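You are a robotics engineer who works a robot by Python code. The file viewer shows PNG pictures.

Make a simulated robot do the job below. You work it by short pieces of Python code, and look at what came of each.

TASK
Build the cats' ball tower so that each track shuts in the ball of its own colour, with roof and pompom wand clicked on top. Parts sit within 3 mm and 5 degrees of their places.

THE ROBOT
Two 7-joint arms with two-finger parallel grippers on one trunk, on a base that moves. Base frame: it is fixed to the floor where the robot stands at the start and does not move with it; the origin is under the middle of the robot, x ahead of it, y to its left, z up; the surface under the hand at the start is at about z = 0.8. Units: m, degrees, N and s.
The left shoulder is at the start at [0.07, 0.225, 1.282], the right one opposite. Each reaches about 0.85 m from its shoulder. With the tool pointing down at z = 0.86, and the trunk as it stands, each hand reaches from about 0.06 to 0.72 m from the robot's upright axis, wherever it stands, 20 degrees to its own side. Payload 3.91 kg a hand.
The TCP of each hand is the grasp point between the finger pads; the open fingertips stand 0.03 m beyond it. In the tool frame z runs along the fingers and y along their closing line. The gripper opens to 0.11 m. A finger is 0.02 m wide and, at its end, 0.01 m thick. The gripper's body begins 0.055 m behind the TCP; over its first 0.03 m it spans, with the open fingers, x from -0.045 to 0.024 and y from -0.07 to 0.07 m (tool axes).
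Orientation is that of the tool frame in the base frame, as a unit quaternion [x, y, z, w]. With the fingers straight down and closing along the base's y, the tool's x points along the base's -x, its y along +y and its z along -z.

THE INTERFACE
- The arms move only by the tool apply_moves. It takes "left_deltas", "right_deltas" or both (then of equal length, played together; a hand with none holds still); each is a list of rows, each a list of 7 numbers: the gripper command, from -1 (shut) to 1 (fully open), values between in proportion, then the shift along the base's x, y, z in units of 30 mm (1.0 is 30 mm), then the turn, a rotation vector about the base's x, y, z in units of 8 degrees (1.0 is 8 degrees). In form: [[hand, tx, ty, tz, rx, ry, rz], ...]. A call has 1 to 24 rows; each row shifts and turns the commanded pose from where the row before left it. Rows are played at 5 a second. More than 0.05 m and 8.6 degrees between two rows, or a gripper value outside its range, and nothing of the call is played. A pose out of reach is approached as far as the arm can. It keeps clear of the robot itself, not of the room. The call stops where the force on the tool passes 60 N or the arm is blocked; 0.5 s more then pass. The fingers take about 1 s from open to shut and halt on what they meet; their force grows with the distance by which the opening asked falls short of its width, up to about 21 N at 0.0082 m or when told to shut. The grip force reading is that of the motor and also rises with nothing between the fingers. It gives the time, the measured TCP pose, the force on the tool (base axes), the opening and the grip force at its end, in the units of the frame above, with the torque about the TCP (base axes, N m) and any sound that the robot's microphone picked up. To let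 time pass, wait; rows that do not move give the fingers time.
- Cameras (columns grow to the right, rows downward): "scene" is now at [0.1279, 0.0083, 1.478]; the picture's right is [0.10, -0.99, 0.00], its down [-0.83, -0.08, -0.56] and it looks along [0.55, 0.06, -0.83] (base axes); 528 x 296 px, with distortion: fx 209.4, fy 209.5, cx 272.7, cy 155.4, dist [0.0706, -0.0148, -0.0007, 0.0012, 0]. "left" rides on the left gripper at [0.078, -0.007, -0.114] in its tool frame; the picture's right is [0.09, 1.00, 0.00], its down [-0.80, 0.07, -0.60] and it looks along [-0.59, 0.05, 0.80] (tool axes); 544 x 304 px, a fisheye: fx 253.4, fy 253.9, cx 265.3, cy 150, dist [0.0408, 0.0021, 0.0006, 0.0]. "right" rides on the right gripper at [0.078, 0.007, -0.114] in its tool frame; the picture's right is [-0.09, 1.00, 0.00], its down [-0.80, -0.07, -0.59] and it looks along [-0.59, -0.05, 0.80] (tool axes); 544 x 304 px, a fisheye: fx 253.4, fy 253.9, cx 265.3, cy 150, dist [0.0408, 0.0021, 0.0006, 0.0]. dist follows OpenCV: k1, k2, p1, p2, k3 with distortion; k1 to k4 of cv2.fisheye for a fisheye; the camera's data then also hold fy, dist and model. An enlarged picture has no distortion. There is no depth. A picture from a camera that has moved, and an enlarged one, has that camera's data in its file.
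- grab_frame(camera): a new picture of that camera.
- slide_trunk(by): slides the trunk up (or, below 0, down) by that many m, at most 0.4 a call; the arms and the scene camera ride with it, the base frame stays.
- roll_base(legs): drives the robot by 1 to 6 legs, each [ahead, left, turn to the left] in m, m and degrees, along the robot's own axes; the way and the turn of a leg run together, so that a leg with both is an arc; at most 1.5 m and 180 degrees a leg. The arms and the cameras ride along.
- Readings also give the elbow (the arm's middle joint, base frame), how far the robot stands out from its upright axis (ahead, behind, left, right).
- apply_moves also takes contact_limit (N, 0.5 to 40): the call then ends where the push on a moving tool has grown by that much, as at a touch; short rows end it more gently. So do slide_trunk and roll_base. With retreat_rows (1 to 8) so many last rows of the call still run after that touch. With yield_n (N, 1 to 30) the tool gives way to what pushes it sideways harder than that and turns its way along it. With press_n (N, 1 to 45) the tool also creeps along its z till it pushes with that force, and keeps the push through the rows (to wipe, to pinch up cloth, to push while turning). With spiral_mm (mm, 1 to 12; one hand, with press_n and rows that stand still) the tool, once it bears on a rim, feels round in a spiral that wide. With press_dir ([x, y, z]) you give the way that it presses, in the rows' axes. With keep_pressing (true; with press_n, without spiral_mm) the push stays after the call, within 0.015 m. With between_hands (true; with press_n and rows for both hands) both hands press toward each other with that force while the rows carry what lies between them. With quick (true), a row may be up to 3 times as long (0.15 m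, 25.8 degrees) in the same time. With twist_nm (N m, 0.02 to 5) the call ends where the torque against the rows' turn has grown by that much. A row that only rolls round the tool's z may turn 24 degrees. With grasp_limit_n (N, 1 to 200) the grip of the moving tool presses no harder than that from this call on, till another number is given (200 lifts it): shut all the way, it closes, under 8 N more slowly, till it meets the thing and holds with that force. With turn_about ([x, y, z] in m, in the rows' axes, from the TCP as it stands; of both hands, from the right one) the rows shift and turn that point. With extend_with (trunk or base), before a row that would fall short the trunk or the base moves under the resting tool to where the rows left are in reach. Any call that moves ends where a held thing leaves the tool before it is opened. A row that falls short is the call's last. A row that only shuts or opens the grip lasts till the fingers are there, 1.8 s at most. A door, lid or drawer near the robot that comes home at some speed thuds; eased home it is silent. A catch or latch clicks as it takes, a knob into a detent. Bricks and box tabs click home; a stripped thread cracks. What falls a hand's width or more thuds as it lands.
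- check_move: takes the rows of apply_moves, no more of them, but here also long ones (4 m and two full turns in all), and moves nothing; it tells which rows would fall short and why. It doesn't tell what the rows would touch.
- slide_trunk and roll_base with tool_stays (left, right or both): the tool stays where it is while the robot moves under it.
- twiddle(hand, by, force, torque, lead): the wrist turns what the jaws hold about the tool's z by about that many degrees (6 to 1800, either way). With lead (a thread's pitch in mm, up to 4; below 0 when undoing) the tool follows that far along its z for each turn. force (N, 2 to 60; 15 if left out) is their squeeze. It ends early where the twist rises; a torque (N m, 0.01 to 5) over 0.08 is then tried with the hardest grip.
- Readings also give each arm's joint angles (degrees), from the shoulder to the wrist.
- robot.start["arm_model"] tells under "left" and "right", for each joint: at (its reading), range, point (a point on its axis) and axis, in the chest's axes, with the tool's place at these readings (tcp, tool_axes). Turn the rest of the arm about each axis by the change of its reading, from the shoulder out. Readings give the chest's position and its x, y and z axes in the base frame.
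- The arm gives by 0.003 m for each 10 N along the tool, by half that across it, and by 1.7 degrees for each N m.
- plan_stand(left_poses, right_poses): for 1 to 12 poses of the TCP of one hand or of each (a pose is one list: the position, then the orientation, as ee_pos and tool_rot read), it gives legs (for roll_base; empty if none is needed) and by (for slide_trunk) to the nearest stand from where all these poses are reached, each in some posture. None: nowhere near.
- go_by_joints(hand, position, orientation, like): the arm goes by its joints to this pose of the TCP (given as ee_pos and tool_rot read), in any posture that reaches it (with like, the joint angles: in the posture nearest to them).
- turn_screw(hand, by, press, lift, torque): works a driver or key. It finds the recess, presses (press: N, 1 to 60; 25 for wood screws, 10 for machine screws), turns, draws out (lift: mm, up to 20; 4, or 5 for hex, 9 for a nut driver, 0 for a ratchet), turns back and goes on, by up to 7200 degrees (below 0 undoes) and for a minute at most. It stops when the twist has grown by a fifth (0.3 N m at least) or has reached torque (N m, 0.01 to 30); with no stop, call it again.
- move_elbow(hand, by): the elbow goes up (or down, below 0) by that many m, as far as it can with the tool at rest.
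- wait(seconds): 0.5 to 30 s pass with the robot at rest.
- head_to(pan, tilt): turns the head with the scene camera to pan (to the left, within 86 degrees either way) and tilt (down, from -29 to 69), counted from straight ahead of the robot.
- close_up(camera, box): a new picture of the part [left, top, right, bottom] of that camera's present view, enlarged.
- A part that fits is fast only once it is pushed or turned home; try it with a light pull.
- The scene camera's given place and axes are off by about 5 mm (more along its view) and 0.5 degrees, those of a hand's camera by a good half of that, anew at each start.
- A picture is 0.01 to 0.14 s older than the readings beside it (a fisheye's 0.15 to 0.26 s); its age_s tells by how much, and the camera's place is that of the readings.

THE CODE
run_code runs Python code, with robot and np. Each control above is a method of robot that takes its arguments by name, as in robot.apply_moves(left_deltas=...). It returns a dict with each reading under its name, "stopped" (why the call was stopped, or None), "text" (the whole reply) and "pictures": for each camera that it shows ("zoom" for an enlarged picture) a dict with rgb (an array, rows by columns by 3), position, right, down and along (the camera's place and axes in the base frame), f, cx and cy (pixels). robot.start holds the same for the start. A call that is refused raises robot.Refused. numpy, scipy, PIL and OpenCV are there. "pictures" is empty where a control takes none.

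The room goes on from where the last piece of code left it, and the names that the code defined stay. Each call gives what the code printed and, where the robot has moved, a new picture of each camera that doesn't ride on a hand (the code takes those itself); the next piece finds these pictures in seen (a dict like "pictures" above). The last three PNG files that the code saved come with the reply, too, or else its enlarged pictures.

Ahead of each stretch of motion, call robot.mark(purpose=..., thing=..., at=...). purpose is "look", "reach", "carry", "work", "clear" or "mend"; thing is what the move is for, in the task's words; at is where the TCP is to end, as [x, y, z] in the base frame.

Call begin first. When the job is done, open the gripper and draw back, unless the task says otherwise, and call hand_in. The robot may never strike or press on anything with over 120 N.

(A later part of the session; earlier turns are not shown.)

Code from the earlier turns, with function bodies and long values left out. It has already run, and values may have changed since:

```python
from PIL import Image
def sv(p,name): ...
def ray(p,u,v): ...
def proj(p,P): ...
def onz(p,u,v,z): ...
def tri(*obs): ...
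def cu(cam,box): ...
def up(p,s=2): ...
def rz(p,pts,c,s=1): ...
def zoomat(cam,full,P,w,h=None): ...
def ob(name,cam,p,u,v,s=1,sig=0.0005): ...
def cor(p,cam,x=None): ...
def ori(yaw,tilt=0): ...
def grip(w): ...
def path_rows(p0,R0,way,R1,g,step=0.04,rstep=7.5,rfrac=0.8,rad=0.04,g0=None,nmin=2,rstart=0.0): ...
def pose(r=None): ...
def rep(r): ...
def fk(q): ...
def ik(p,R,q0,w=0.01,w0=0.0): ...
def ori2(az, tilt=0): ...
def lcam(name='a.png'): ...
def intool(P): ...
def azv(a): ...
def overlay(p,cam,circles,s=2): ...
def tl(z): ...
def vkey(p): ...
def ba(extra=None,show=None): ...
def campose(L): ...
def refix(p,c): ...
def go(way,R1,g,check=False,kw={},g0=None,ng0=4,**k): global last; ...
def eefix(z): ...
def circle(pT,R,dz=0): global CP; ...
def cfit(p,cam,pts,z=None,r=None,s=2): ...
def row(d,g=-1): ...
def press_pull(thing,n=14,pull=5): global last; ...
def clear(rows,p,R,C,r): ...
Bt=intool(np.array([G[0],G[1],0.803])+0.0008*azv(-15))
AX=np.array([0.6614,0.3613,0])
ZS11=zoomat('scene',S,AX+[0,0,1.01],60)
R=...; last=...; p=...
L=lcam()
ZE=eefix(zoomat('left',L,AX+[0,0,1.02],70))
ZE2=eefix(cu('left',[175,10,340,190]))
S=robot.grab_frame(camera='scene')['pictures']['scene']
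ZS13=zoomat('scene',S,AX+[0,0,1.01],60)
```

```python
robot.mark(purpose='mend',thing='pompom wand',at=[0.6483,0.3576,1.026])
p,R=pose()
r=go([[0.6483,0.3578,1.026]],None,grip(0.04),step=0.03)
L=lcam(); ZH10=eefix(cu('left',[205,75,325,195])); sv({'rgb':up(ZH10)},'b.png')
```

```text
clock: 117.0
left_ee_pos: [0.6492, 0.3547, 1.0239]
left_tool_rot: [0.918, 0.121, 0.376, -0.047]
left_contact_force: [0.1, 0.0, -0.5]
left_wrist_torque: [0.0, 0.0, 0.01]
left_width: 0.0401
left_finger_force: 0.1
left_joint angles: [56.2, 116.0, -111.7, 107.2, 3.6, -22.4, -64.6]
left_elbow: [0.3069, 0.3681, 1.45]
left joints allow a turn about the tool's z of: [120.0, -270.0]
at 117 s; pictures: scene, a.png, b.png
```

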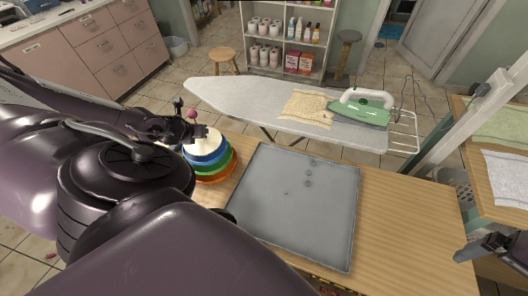

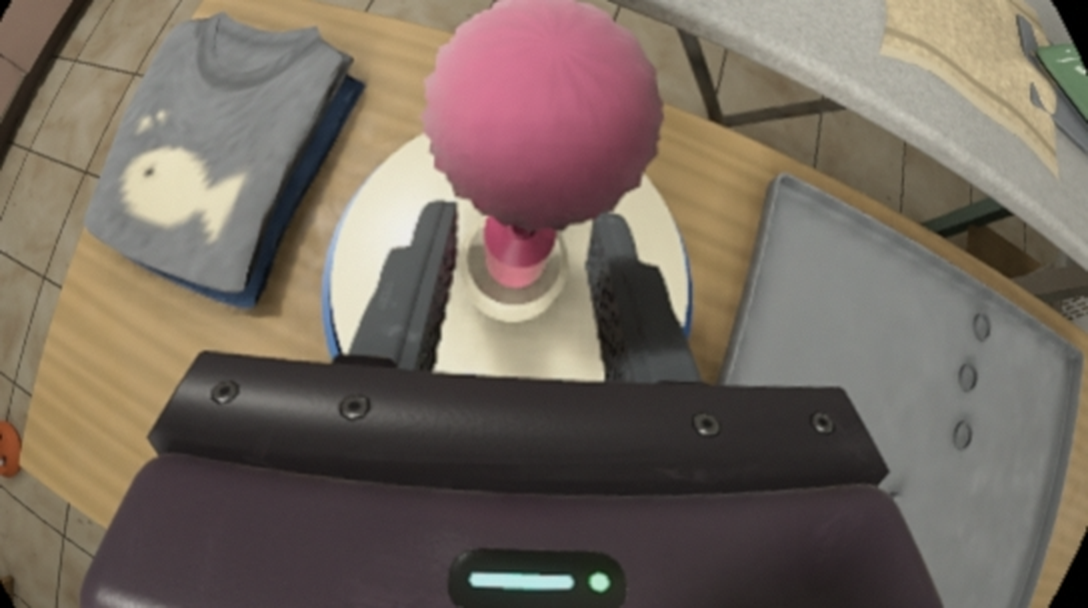

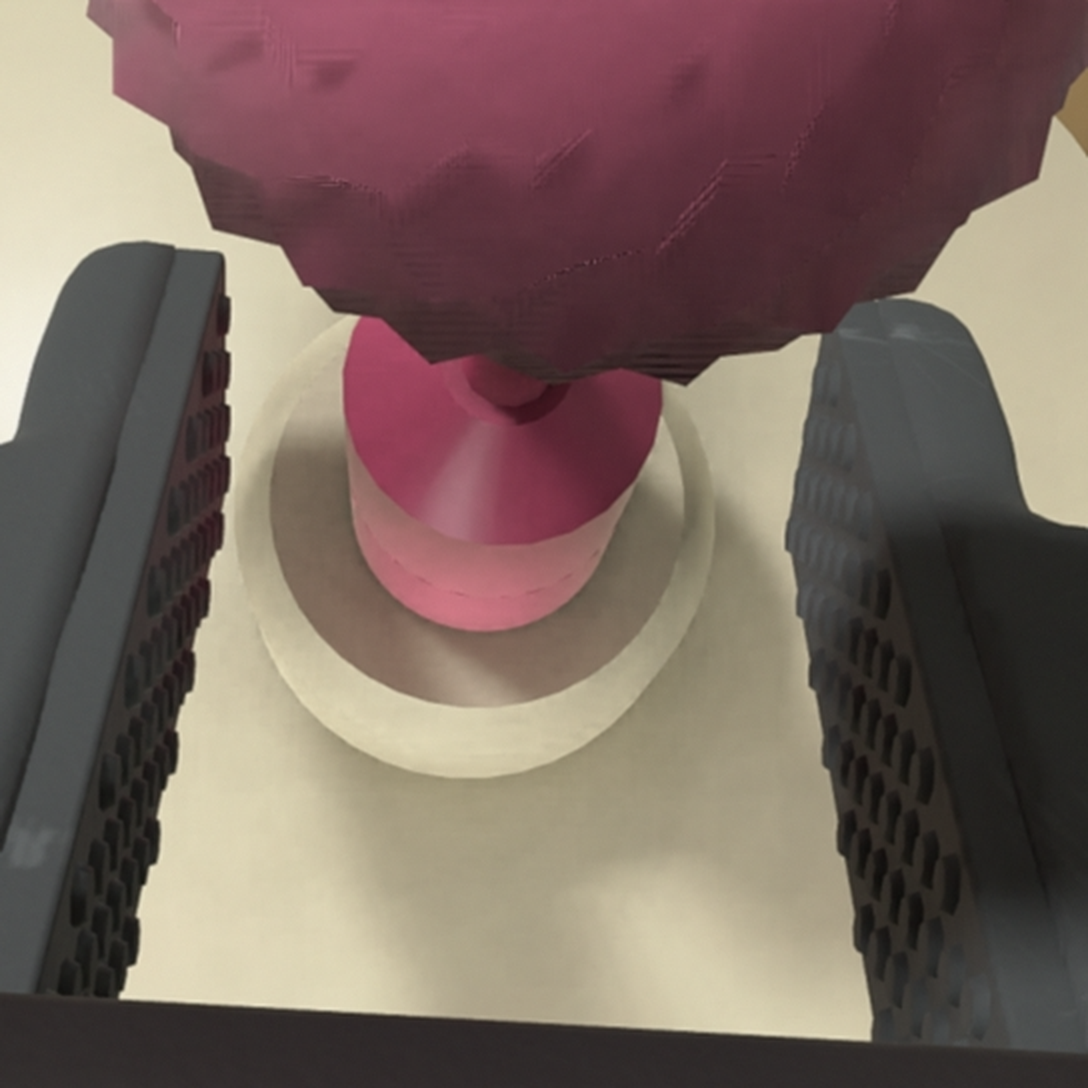

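```python
d=0.0017*azv(105)+0.0016*azv(15)+[0,0,0.0008]
last=robot.apply_moves(left_deltas=[row(d,grip(0.034)),row([0,0,0],grip(0.034)),row([0,0,0])],grasp_limit_n=200); rep(last)
A=eefix(cu('left',[205,75,325,195]))
last=robot.apply_moves(left_deltas=[row([0,0,0.001])]+[row([0,0,0])]*4); rep(last)
B=eefix(cu('left',[205,75,325,195])); Image.fromarray(np.hstack([A['rgb'],B['rgb']])).save('b.png')
```

```text
clock: 117.9
left_ee_pos: [0.6488, 0.3593, 1.0254]
left_tool_rot: [0.917, 0.119, 0.379, -0.048]
left_contact_force: [-0.5, 0.5, -0.5]
left_mean force: [0.35, -0.12, -0.27]
left_wrist_torque: [0.01, -0.01, 0.02]
left_width: 0.0189
left_finger_force: 21.0
left_joint angles: [56.1, 116.0, -111.9, 106.8, 4.2, -22.1, -64.8]
left_elbow: [0.3069, 0.3681, 1.45]
left joints allow a turn about the tool's z of: [120.0, -270.0]
clock: 119.0
left_ee_pos: [0.6483, 0.3585, 1.0252]
left_tool_rot: [0.917, 0.119, 0.379, -0.048]
left_contact_force: [-0.7, 0.0, 0.5]
left_mean force: [-0.03, -0.35, 0.46]
left_wrist_torque: [-0.02, 0.02, 0.02]
left_width: 0.0189
left_finger_force: 21.1
left_joint angles: [56.1, 116.2, -111.8, 107.0, 4.1, -22.1, -64.8]
left_elbow: [0.3028, 0.3683, 1.4479]
left joints allow a turn about the tool's z of: [120.0, -270.0]
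at 119 s; pictures: scene, b.png
```

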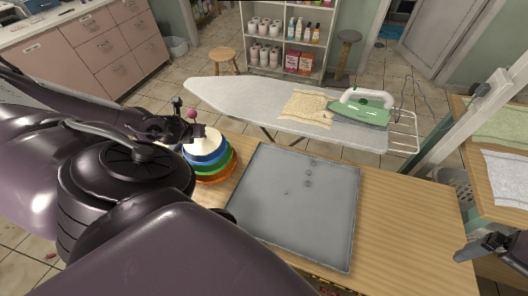

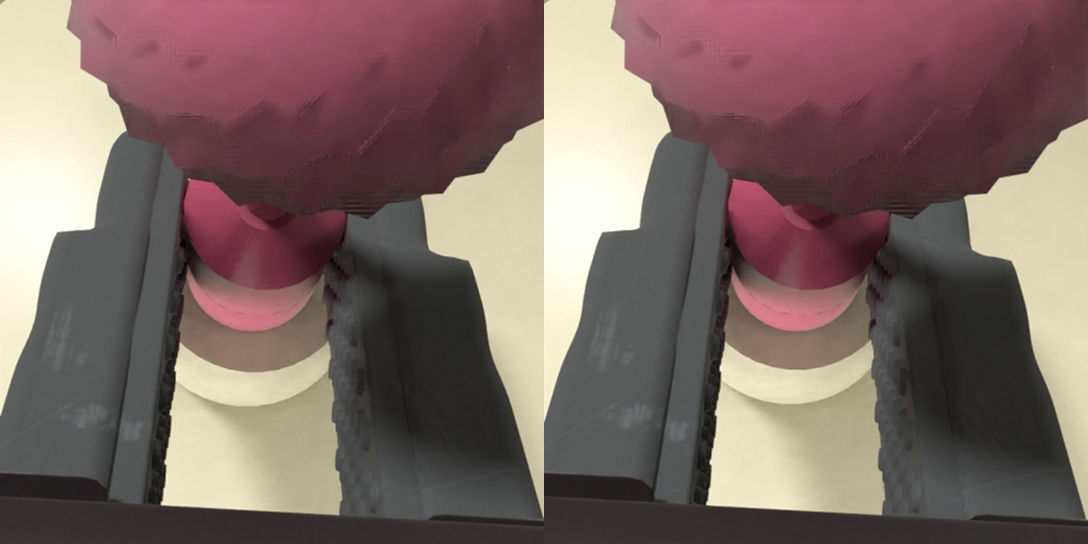

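```python
robot.mark(purpose='mend',thing='pompom wand',at=[0.6485,0.3585,1.046])
last=robot.apply_moves(left_deltas=[row([0,0,0.001])]*2+[row([0,0,0.0036])]*5,contact_limit=3); rep(last)
L=lcam(); B=eefix(cu('left',[205,75,325,195])); p,R=pose(); Bw=p+R.apply(Bt); print(Bw)
Image.fromarray(overlay(B,'left',[(Bw,0.01,Bw[2]),(Bw,0.016,0.991),(Bw,0.019,0.966)])).save('b.png')
ZS14=zoomat('scene',S,AX+[0,0,1.01],60); Image.fromarray(up(np.vstack([ZS11['rgb'],ZS14['rgb']]))).save('c.png')
```

```text
clock: 120.9
left_ee_pos: [0.6482, 0.3589, 1.0489]
left_tool_rot: [0.917, 0.119, 0.379, -0.047]
left_contact_force: [-0.1, 0.8, 1.0]
left_wrist_torque: [-0.01, 0.03, 0.01]
left_width: 0.0189
left_finger_force: 20.8
left_joint angles: [55.6, 119.8, -108.1, 109.6, 0.6, -21.2, -64.7]
left_elbow: [0.2896, 0.3739, 1.4607]
left joints allow a turn about the tool's z of: [120.0, -270.0]
[0.6606 0.3617 1.0138]
at 121 s; pictures: scene, a.png, b.png, c.png
```

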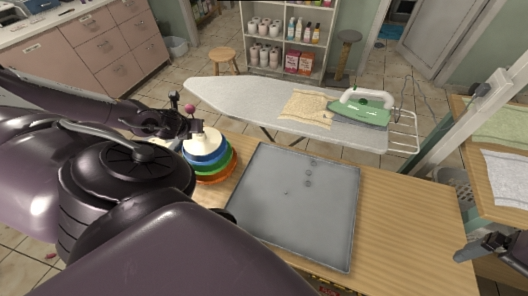

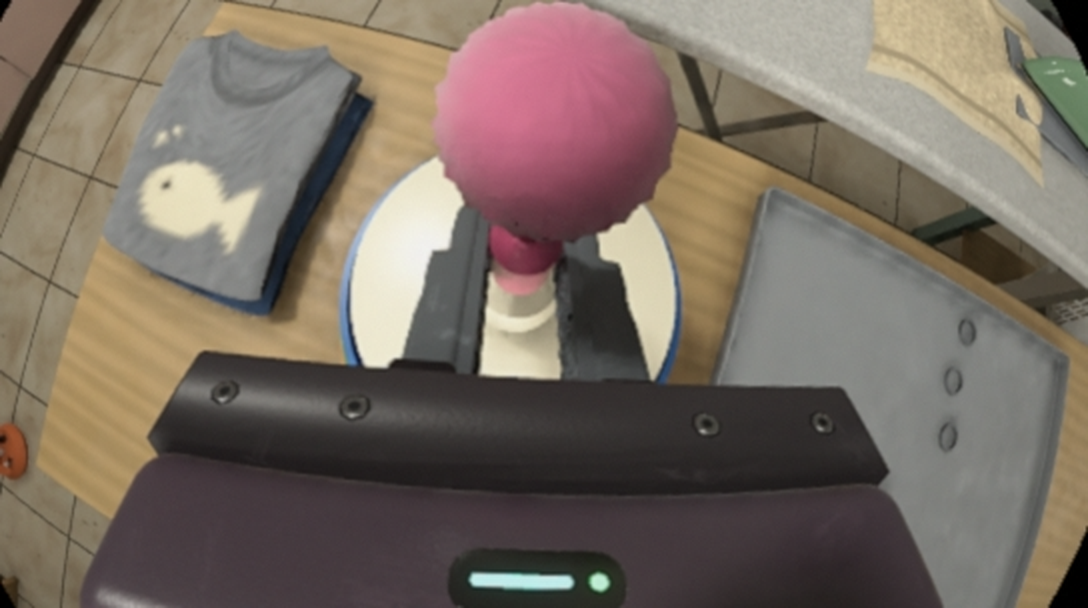

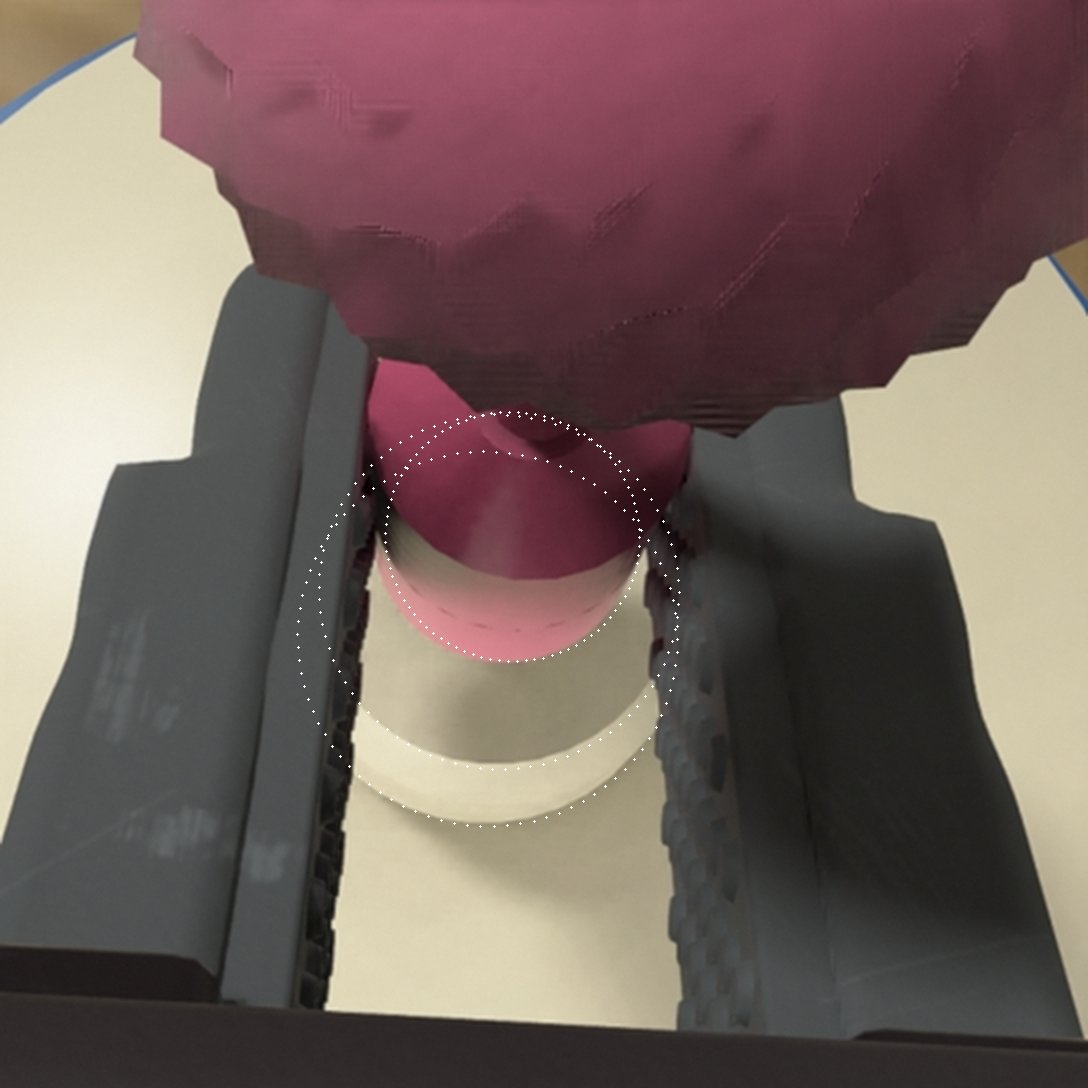

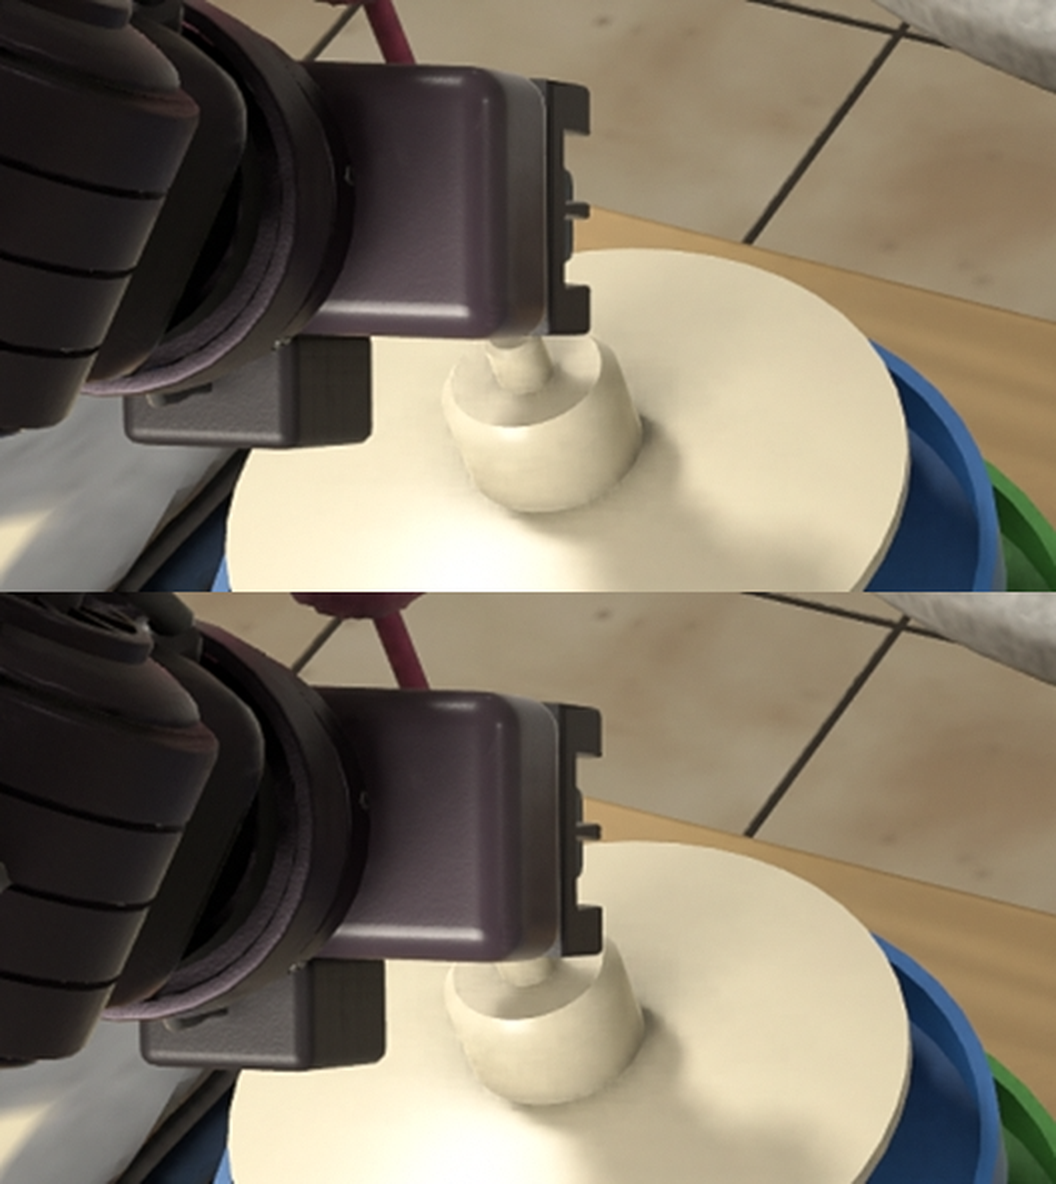

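```python
robot.mark(purpose='mend',thing='pompom wand',at=[0.6487,0.3585,1.025])
last=robot.apply_moves(left_deltas=[row([0.0005,0.0001,-0.003]),row([0,0,-0.003])]+[row([0,0,0])]*10,press_n=14,press_dir=[0,0,-1]); rep(last)
L=lcam(); p,R=pose(); print(p+R.apply(Bt))
```

```text
clock: 123.5
left_ee_pos: [0.648, 0.3578, 1.0234]
left_tool_rot: [0.915, 0.121, 0.383, -0.048]
left_contact_force: [-1.9, -1.1, 15.1]
left_mean force: [-1.0, -0.52, 9.23]
left_wrist_torque: [0.03, -0.02, 0.02]
left_width: 0.0189
left_finger_force: 20.8
left_joint angles: [54.9, 115.0, -112.0, 106.0, 5.8, -22.4, -64.2]
left_elbow: [0.3132, 0.3701, 1.4508]
left joints allow a turn about the tool's z of: [120.0, -280.0]
heard: snap
[0.6607 0.3607 0.9884]
at 124 s; pictures: scene, a.png
```

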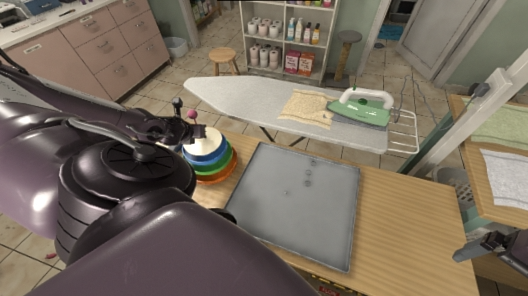

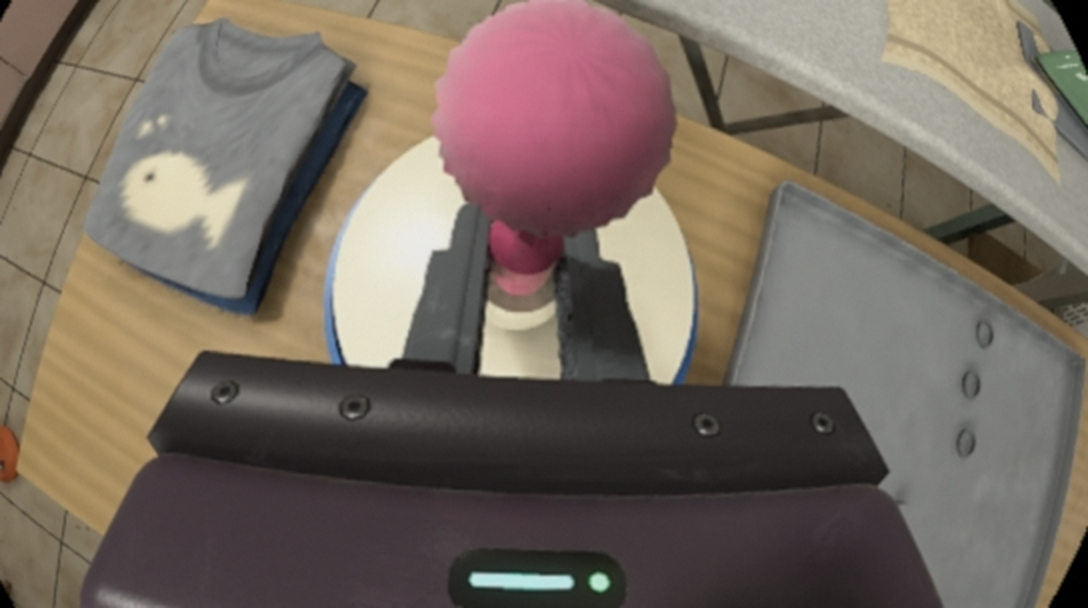

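```python
robot.mark(purpose='work',thing='pompom wand',at=[0.6485,0.358,1.025])
last=robot.apply_moves(left_deltas=[row([0,0,0.0023])]*3+[row([0,0,0])]*4); rep(last)
```

```text
clock: 125.0
left_ee_pos: [0.6483, 0.3579, 1.0235]
left_tool_rot: [0.916, 0.12, 0.38, -0.048]
left_contact_force: [-0.9, -1.4, -1.7]
left_mean force: [-1.26, -1.13, -0.55]
left_wrist_torque: [0.0, -0.12, -0.04]
left_width: 0.0189
left_finger_force: 21.0
left_joint angles: [54.7, 115.5, -111.5, 106.6, 5.2, -22.3, -64.3]
left_elbow: [0.3094, 0.3651, 1.4497]
left joints allow a turn about the tool's z of: [120.0, -280.0]
at 125 s; pictures: scene
```

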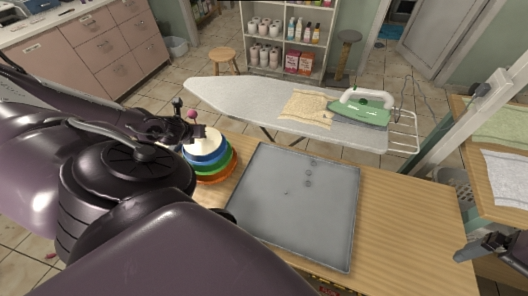

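```python
last=robot.apply_moves(left_deltas=[row([-0.0002,-0.0002,0.0006])]+[row([0,0,0])]*4); rep(last)
```

```text
clock: 126.1
left_ee_pos: [0.6482, 0.3581, 1.0235]
left_tool_rot: [0.916, 0.12, 0.38, -0.048]
left_contact_force: [0.1, -1.2, -4.0]
left_mean force: [-0.11, -1.76, -3.74]
left_wrist_torque: [0.01, -0.08, -0.05]
left_width: 0.0189
left_finger_force: 21.0
left_joint angles: [54.7, 115.7, -111.5, 106.7, 5.3, -22.2, -64.4]
left_elbow: [0.3124, 0.3704, 1.4534]
left joints allow a turn about the tool's z of: [120.0, -280.0]
at 126 s; pictures: scene
```

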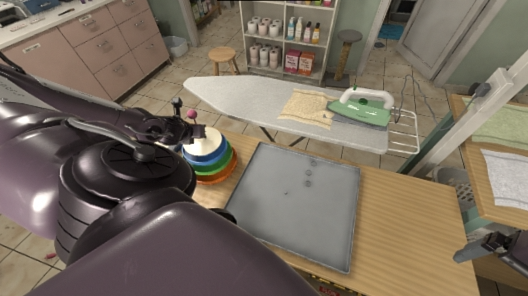

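```python
last=robot.apply_moves(left_deltas=[row([0,-0.0003,-0.0025])]+[row([0,0,0])]*3); rep(last)
if 'heard' not in last['text'] and last['left_mean force'][2]>0:
    p,R=pose(); zt=R.apply([0,0,1]); e=p-0.13*zt
    robot.mark(purpose='clear',thing='pompom wand',at=[float(x) for x in e])
    last=robot.apply_moves(left_deltas=[row([0,0,0],grip(0.045))]); rep(last)
L=lcam()
```

```text
clock: 127.0
left_ee_pos: [0.6482, 0.358, 1.0234]
left_tool_rot: [0.916, 0.12, 0.381, -0.047]
left_contact_force: [-0.6, -0.9, 4.1]
left_mean force: [0.46, -0.85, 3.3]
left_wrist_torque: [0.0, -0.06, -0.05]
left_width: 0.0189
left_finger_force: 21.2
left_joint angles: [54.6, 115.4, -111.6, 106.5, 5.5, -22.3, -64.3]
left_elbow: [0.3099, 0.368, 1.4524]
left joints allow a turn about the tool's z of: [120.0, -280.0]
clock: 128.0
left_ee_pos: [0.6482, 0.3569, 1.0216]
left_tool_rot: [0.917, 0.121, 0.376, -0.047]
left_contact_force: [-0.5, -0.8, -0.6]
left_mean force: [0.14, -0.51, 1.21]
left_wrist_torque: [0.01, 0.01, 0.0]
left_width: 0.0449
left_finger_force: 0.1
left_joint angles: [54.6, 115.3, -111.4, 106.5, 4.8, -22.1, -64.0]
left_elbow: [0.311, 0.369, 1.4509]
left joints allow a turn about the tool's z of: [120.0, -280.0]
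at 128 s; pictures: scene, a.png
```

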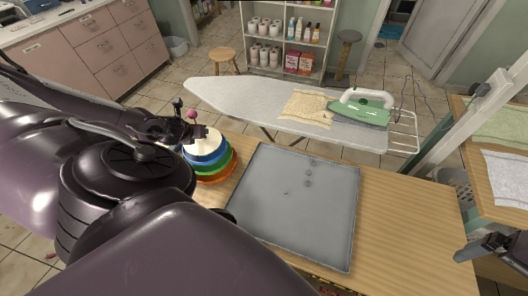

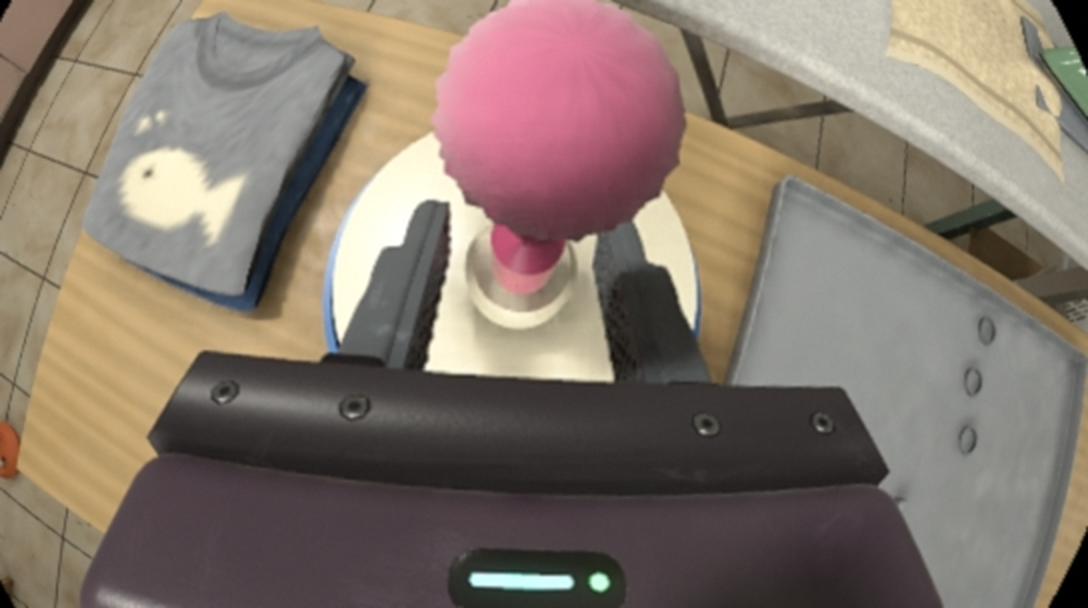

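```python
p,R=pose(); e=p-0.135*R.apply([0,0,1])
robot.mark(purpose='clear',thing='pompom wand',at=[float(x) for x in e])
r=go([e],None,1,step=0.03)
L=robot.grab_frame(camera='left')['pictures']['left']
ZE3=eefix(zoomat('left',L,AX+[0,0,1.02],70)); ZE4=eefix(cu('left',[170,0,345,190]))
Image.fromarray(np.hstack([ZE3['rgb'],ZE4['rgb']])).save('a.png')
S=robot.grab_frame(camera='scene')['pictures']['scene']
z=zoomat('scene',S,AX+[0,-0.02,0.95],150); sv({'rgb':up(z)},'b.png')
z=zoomat('scene',S,AX+[0.07,-0.03,0.89],60); sv({'rgb':up(z)},'c.png')
```

```text
clock: 129.9
left_ee_pos: [0.5579, 0.3334, 1.1176]
left_tool_rot: [0.917, 0.121, 0.377, -0.048]
left_contact_force: [-0.7, 0.6, -1.0]
left_wrist_torque: [0.01, -0.01, 0.0]
left_width: 0.11
left_finger_force: 0.1
left_joint angles: [49.2, 142.1, -105.7, 131.5, 2.8, -20.5, -68.2]
left_elbow: [0.2007, 0.3384, 1.5366]
left joints allow a turn about the tool's z of: [120.0, -240.0]
at 130 s; pictures: scene, a.png, b.png, c.png
```

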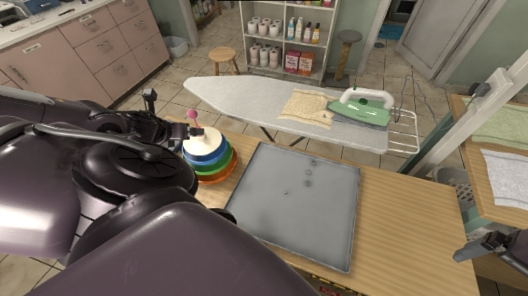

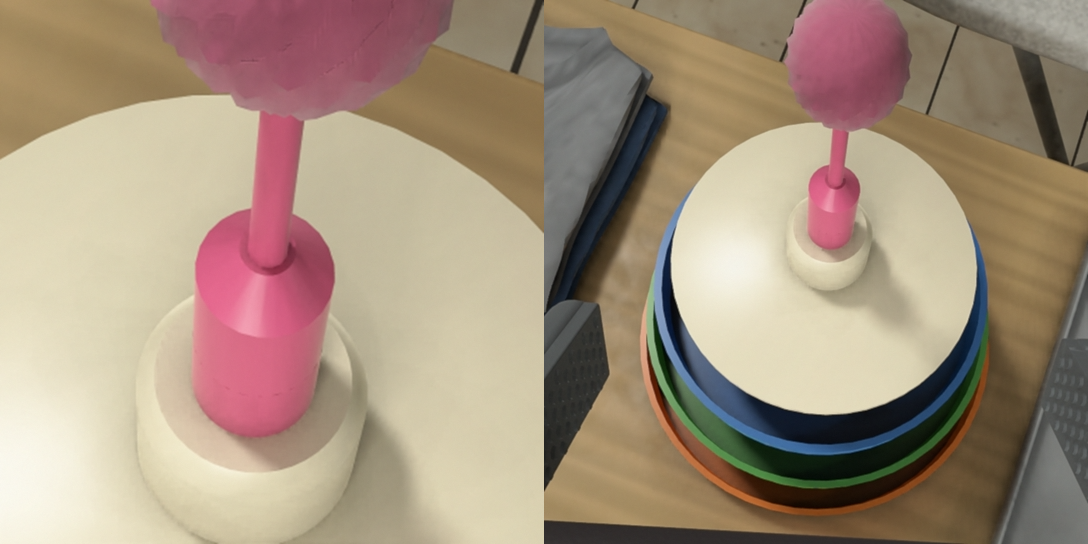

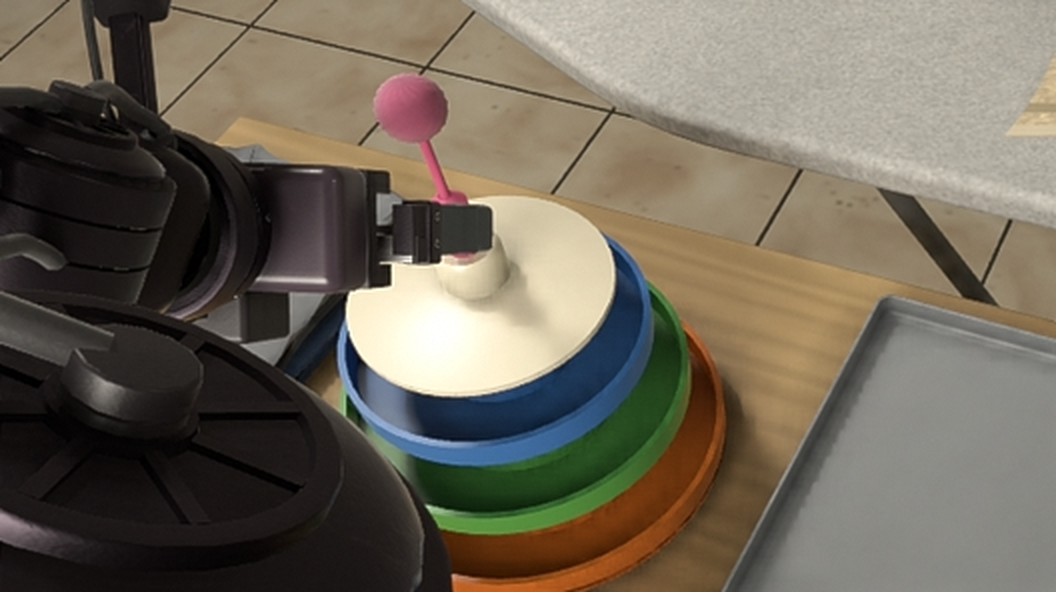

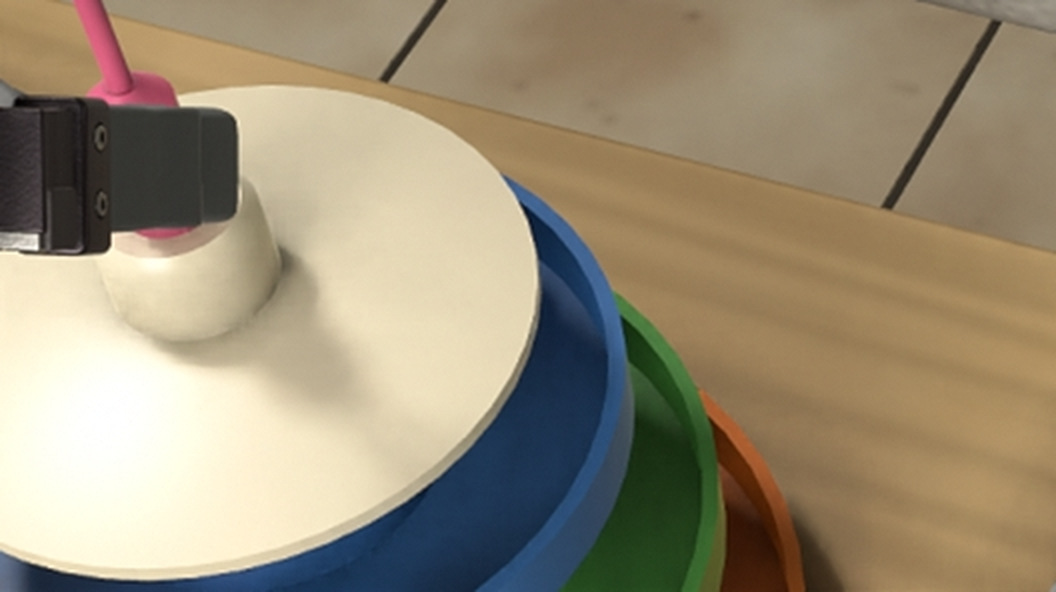

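Request:
hand_in()

```text
Handed in.
```

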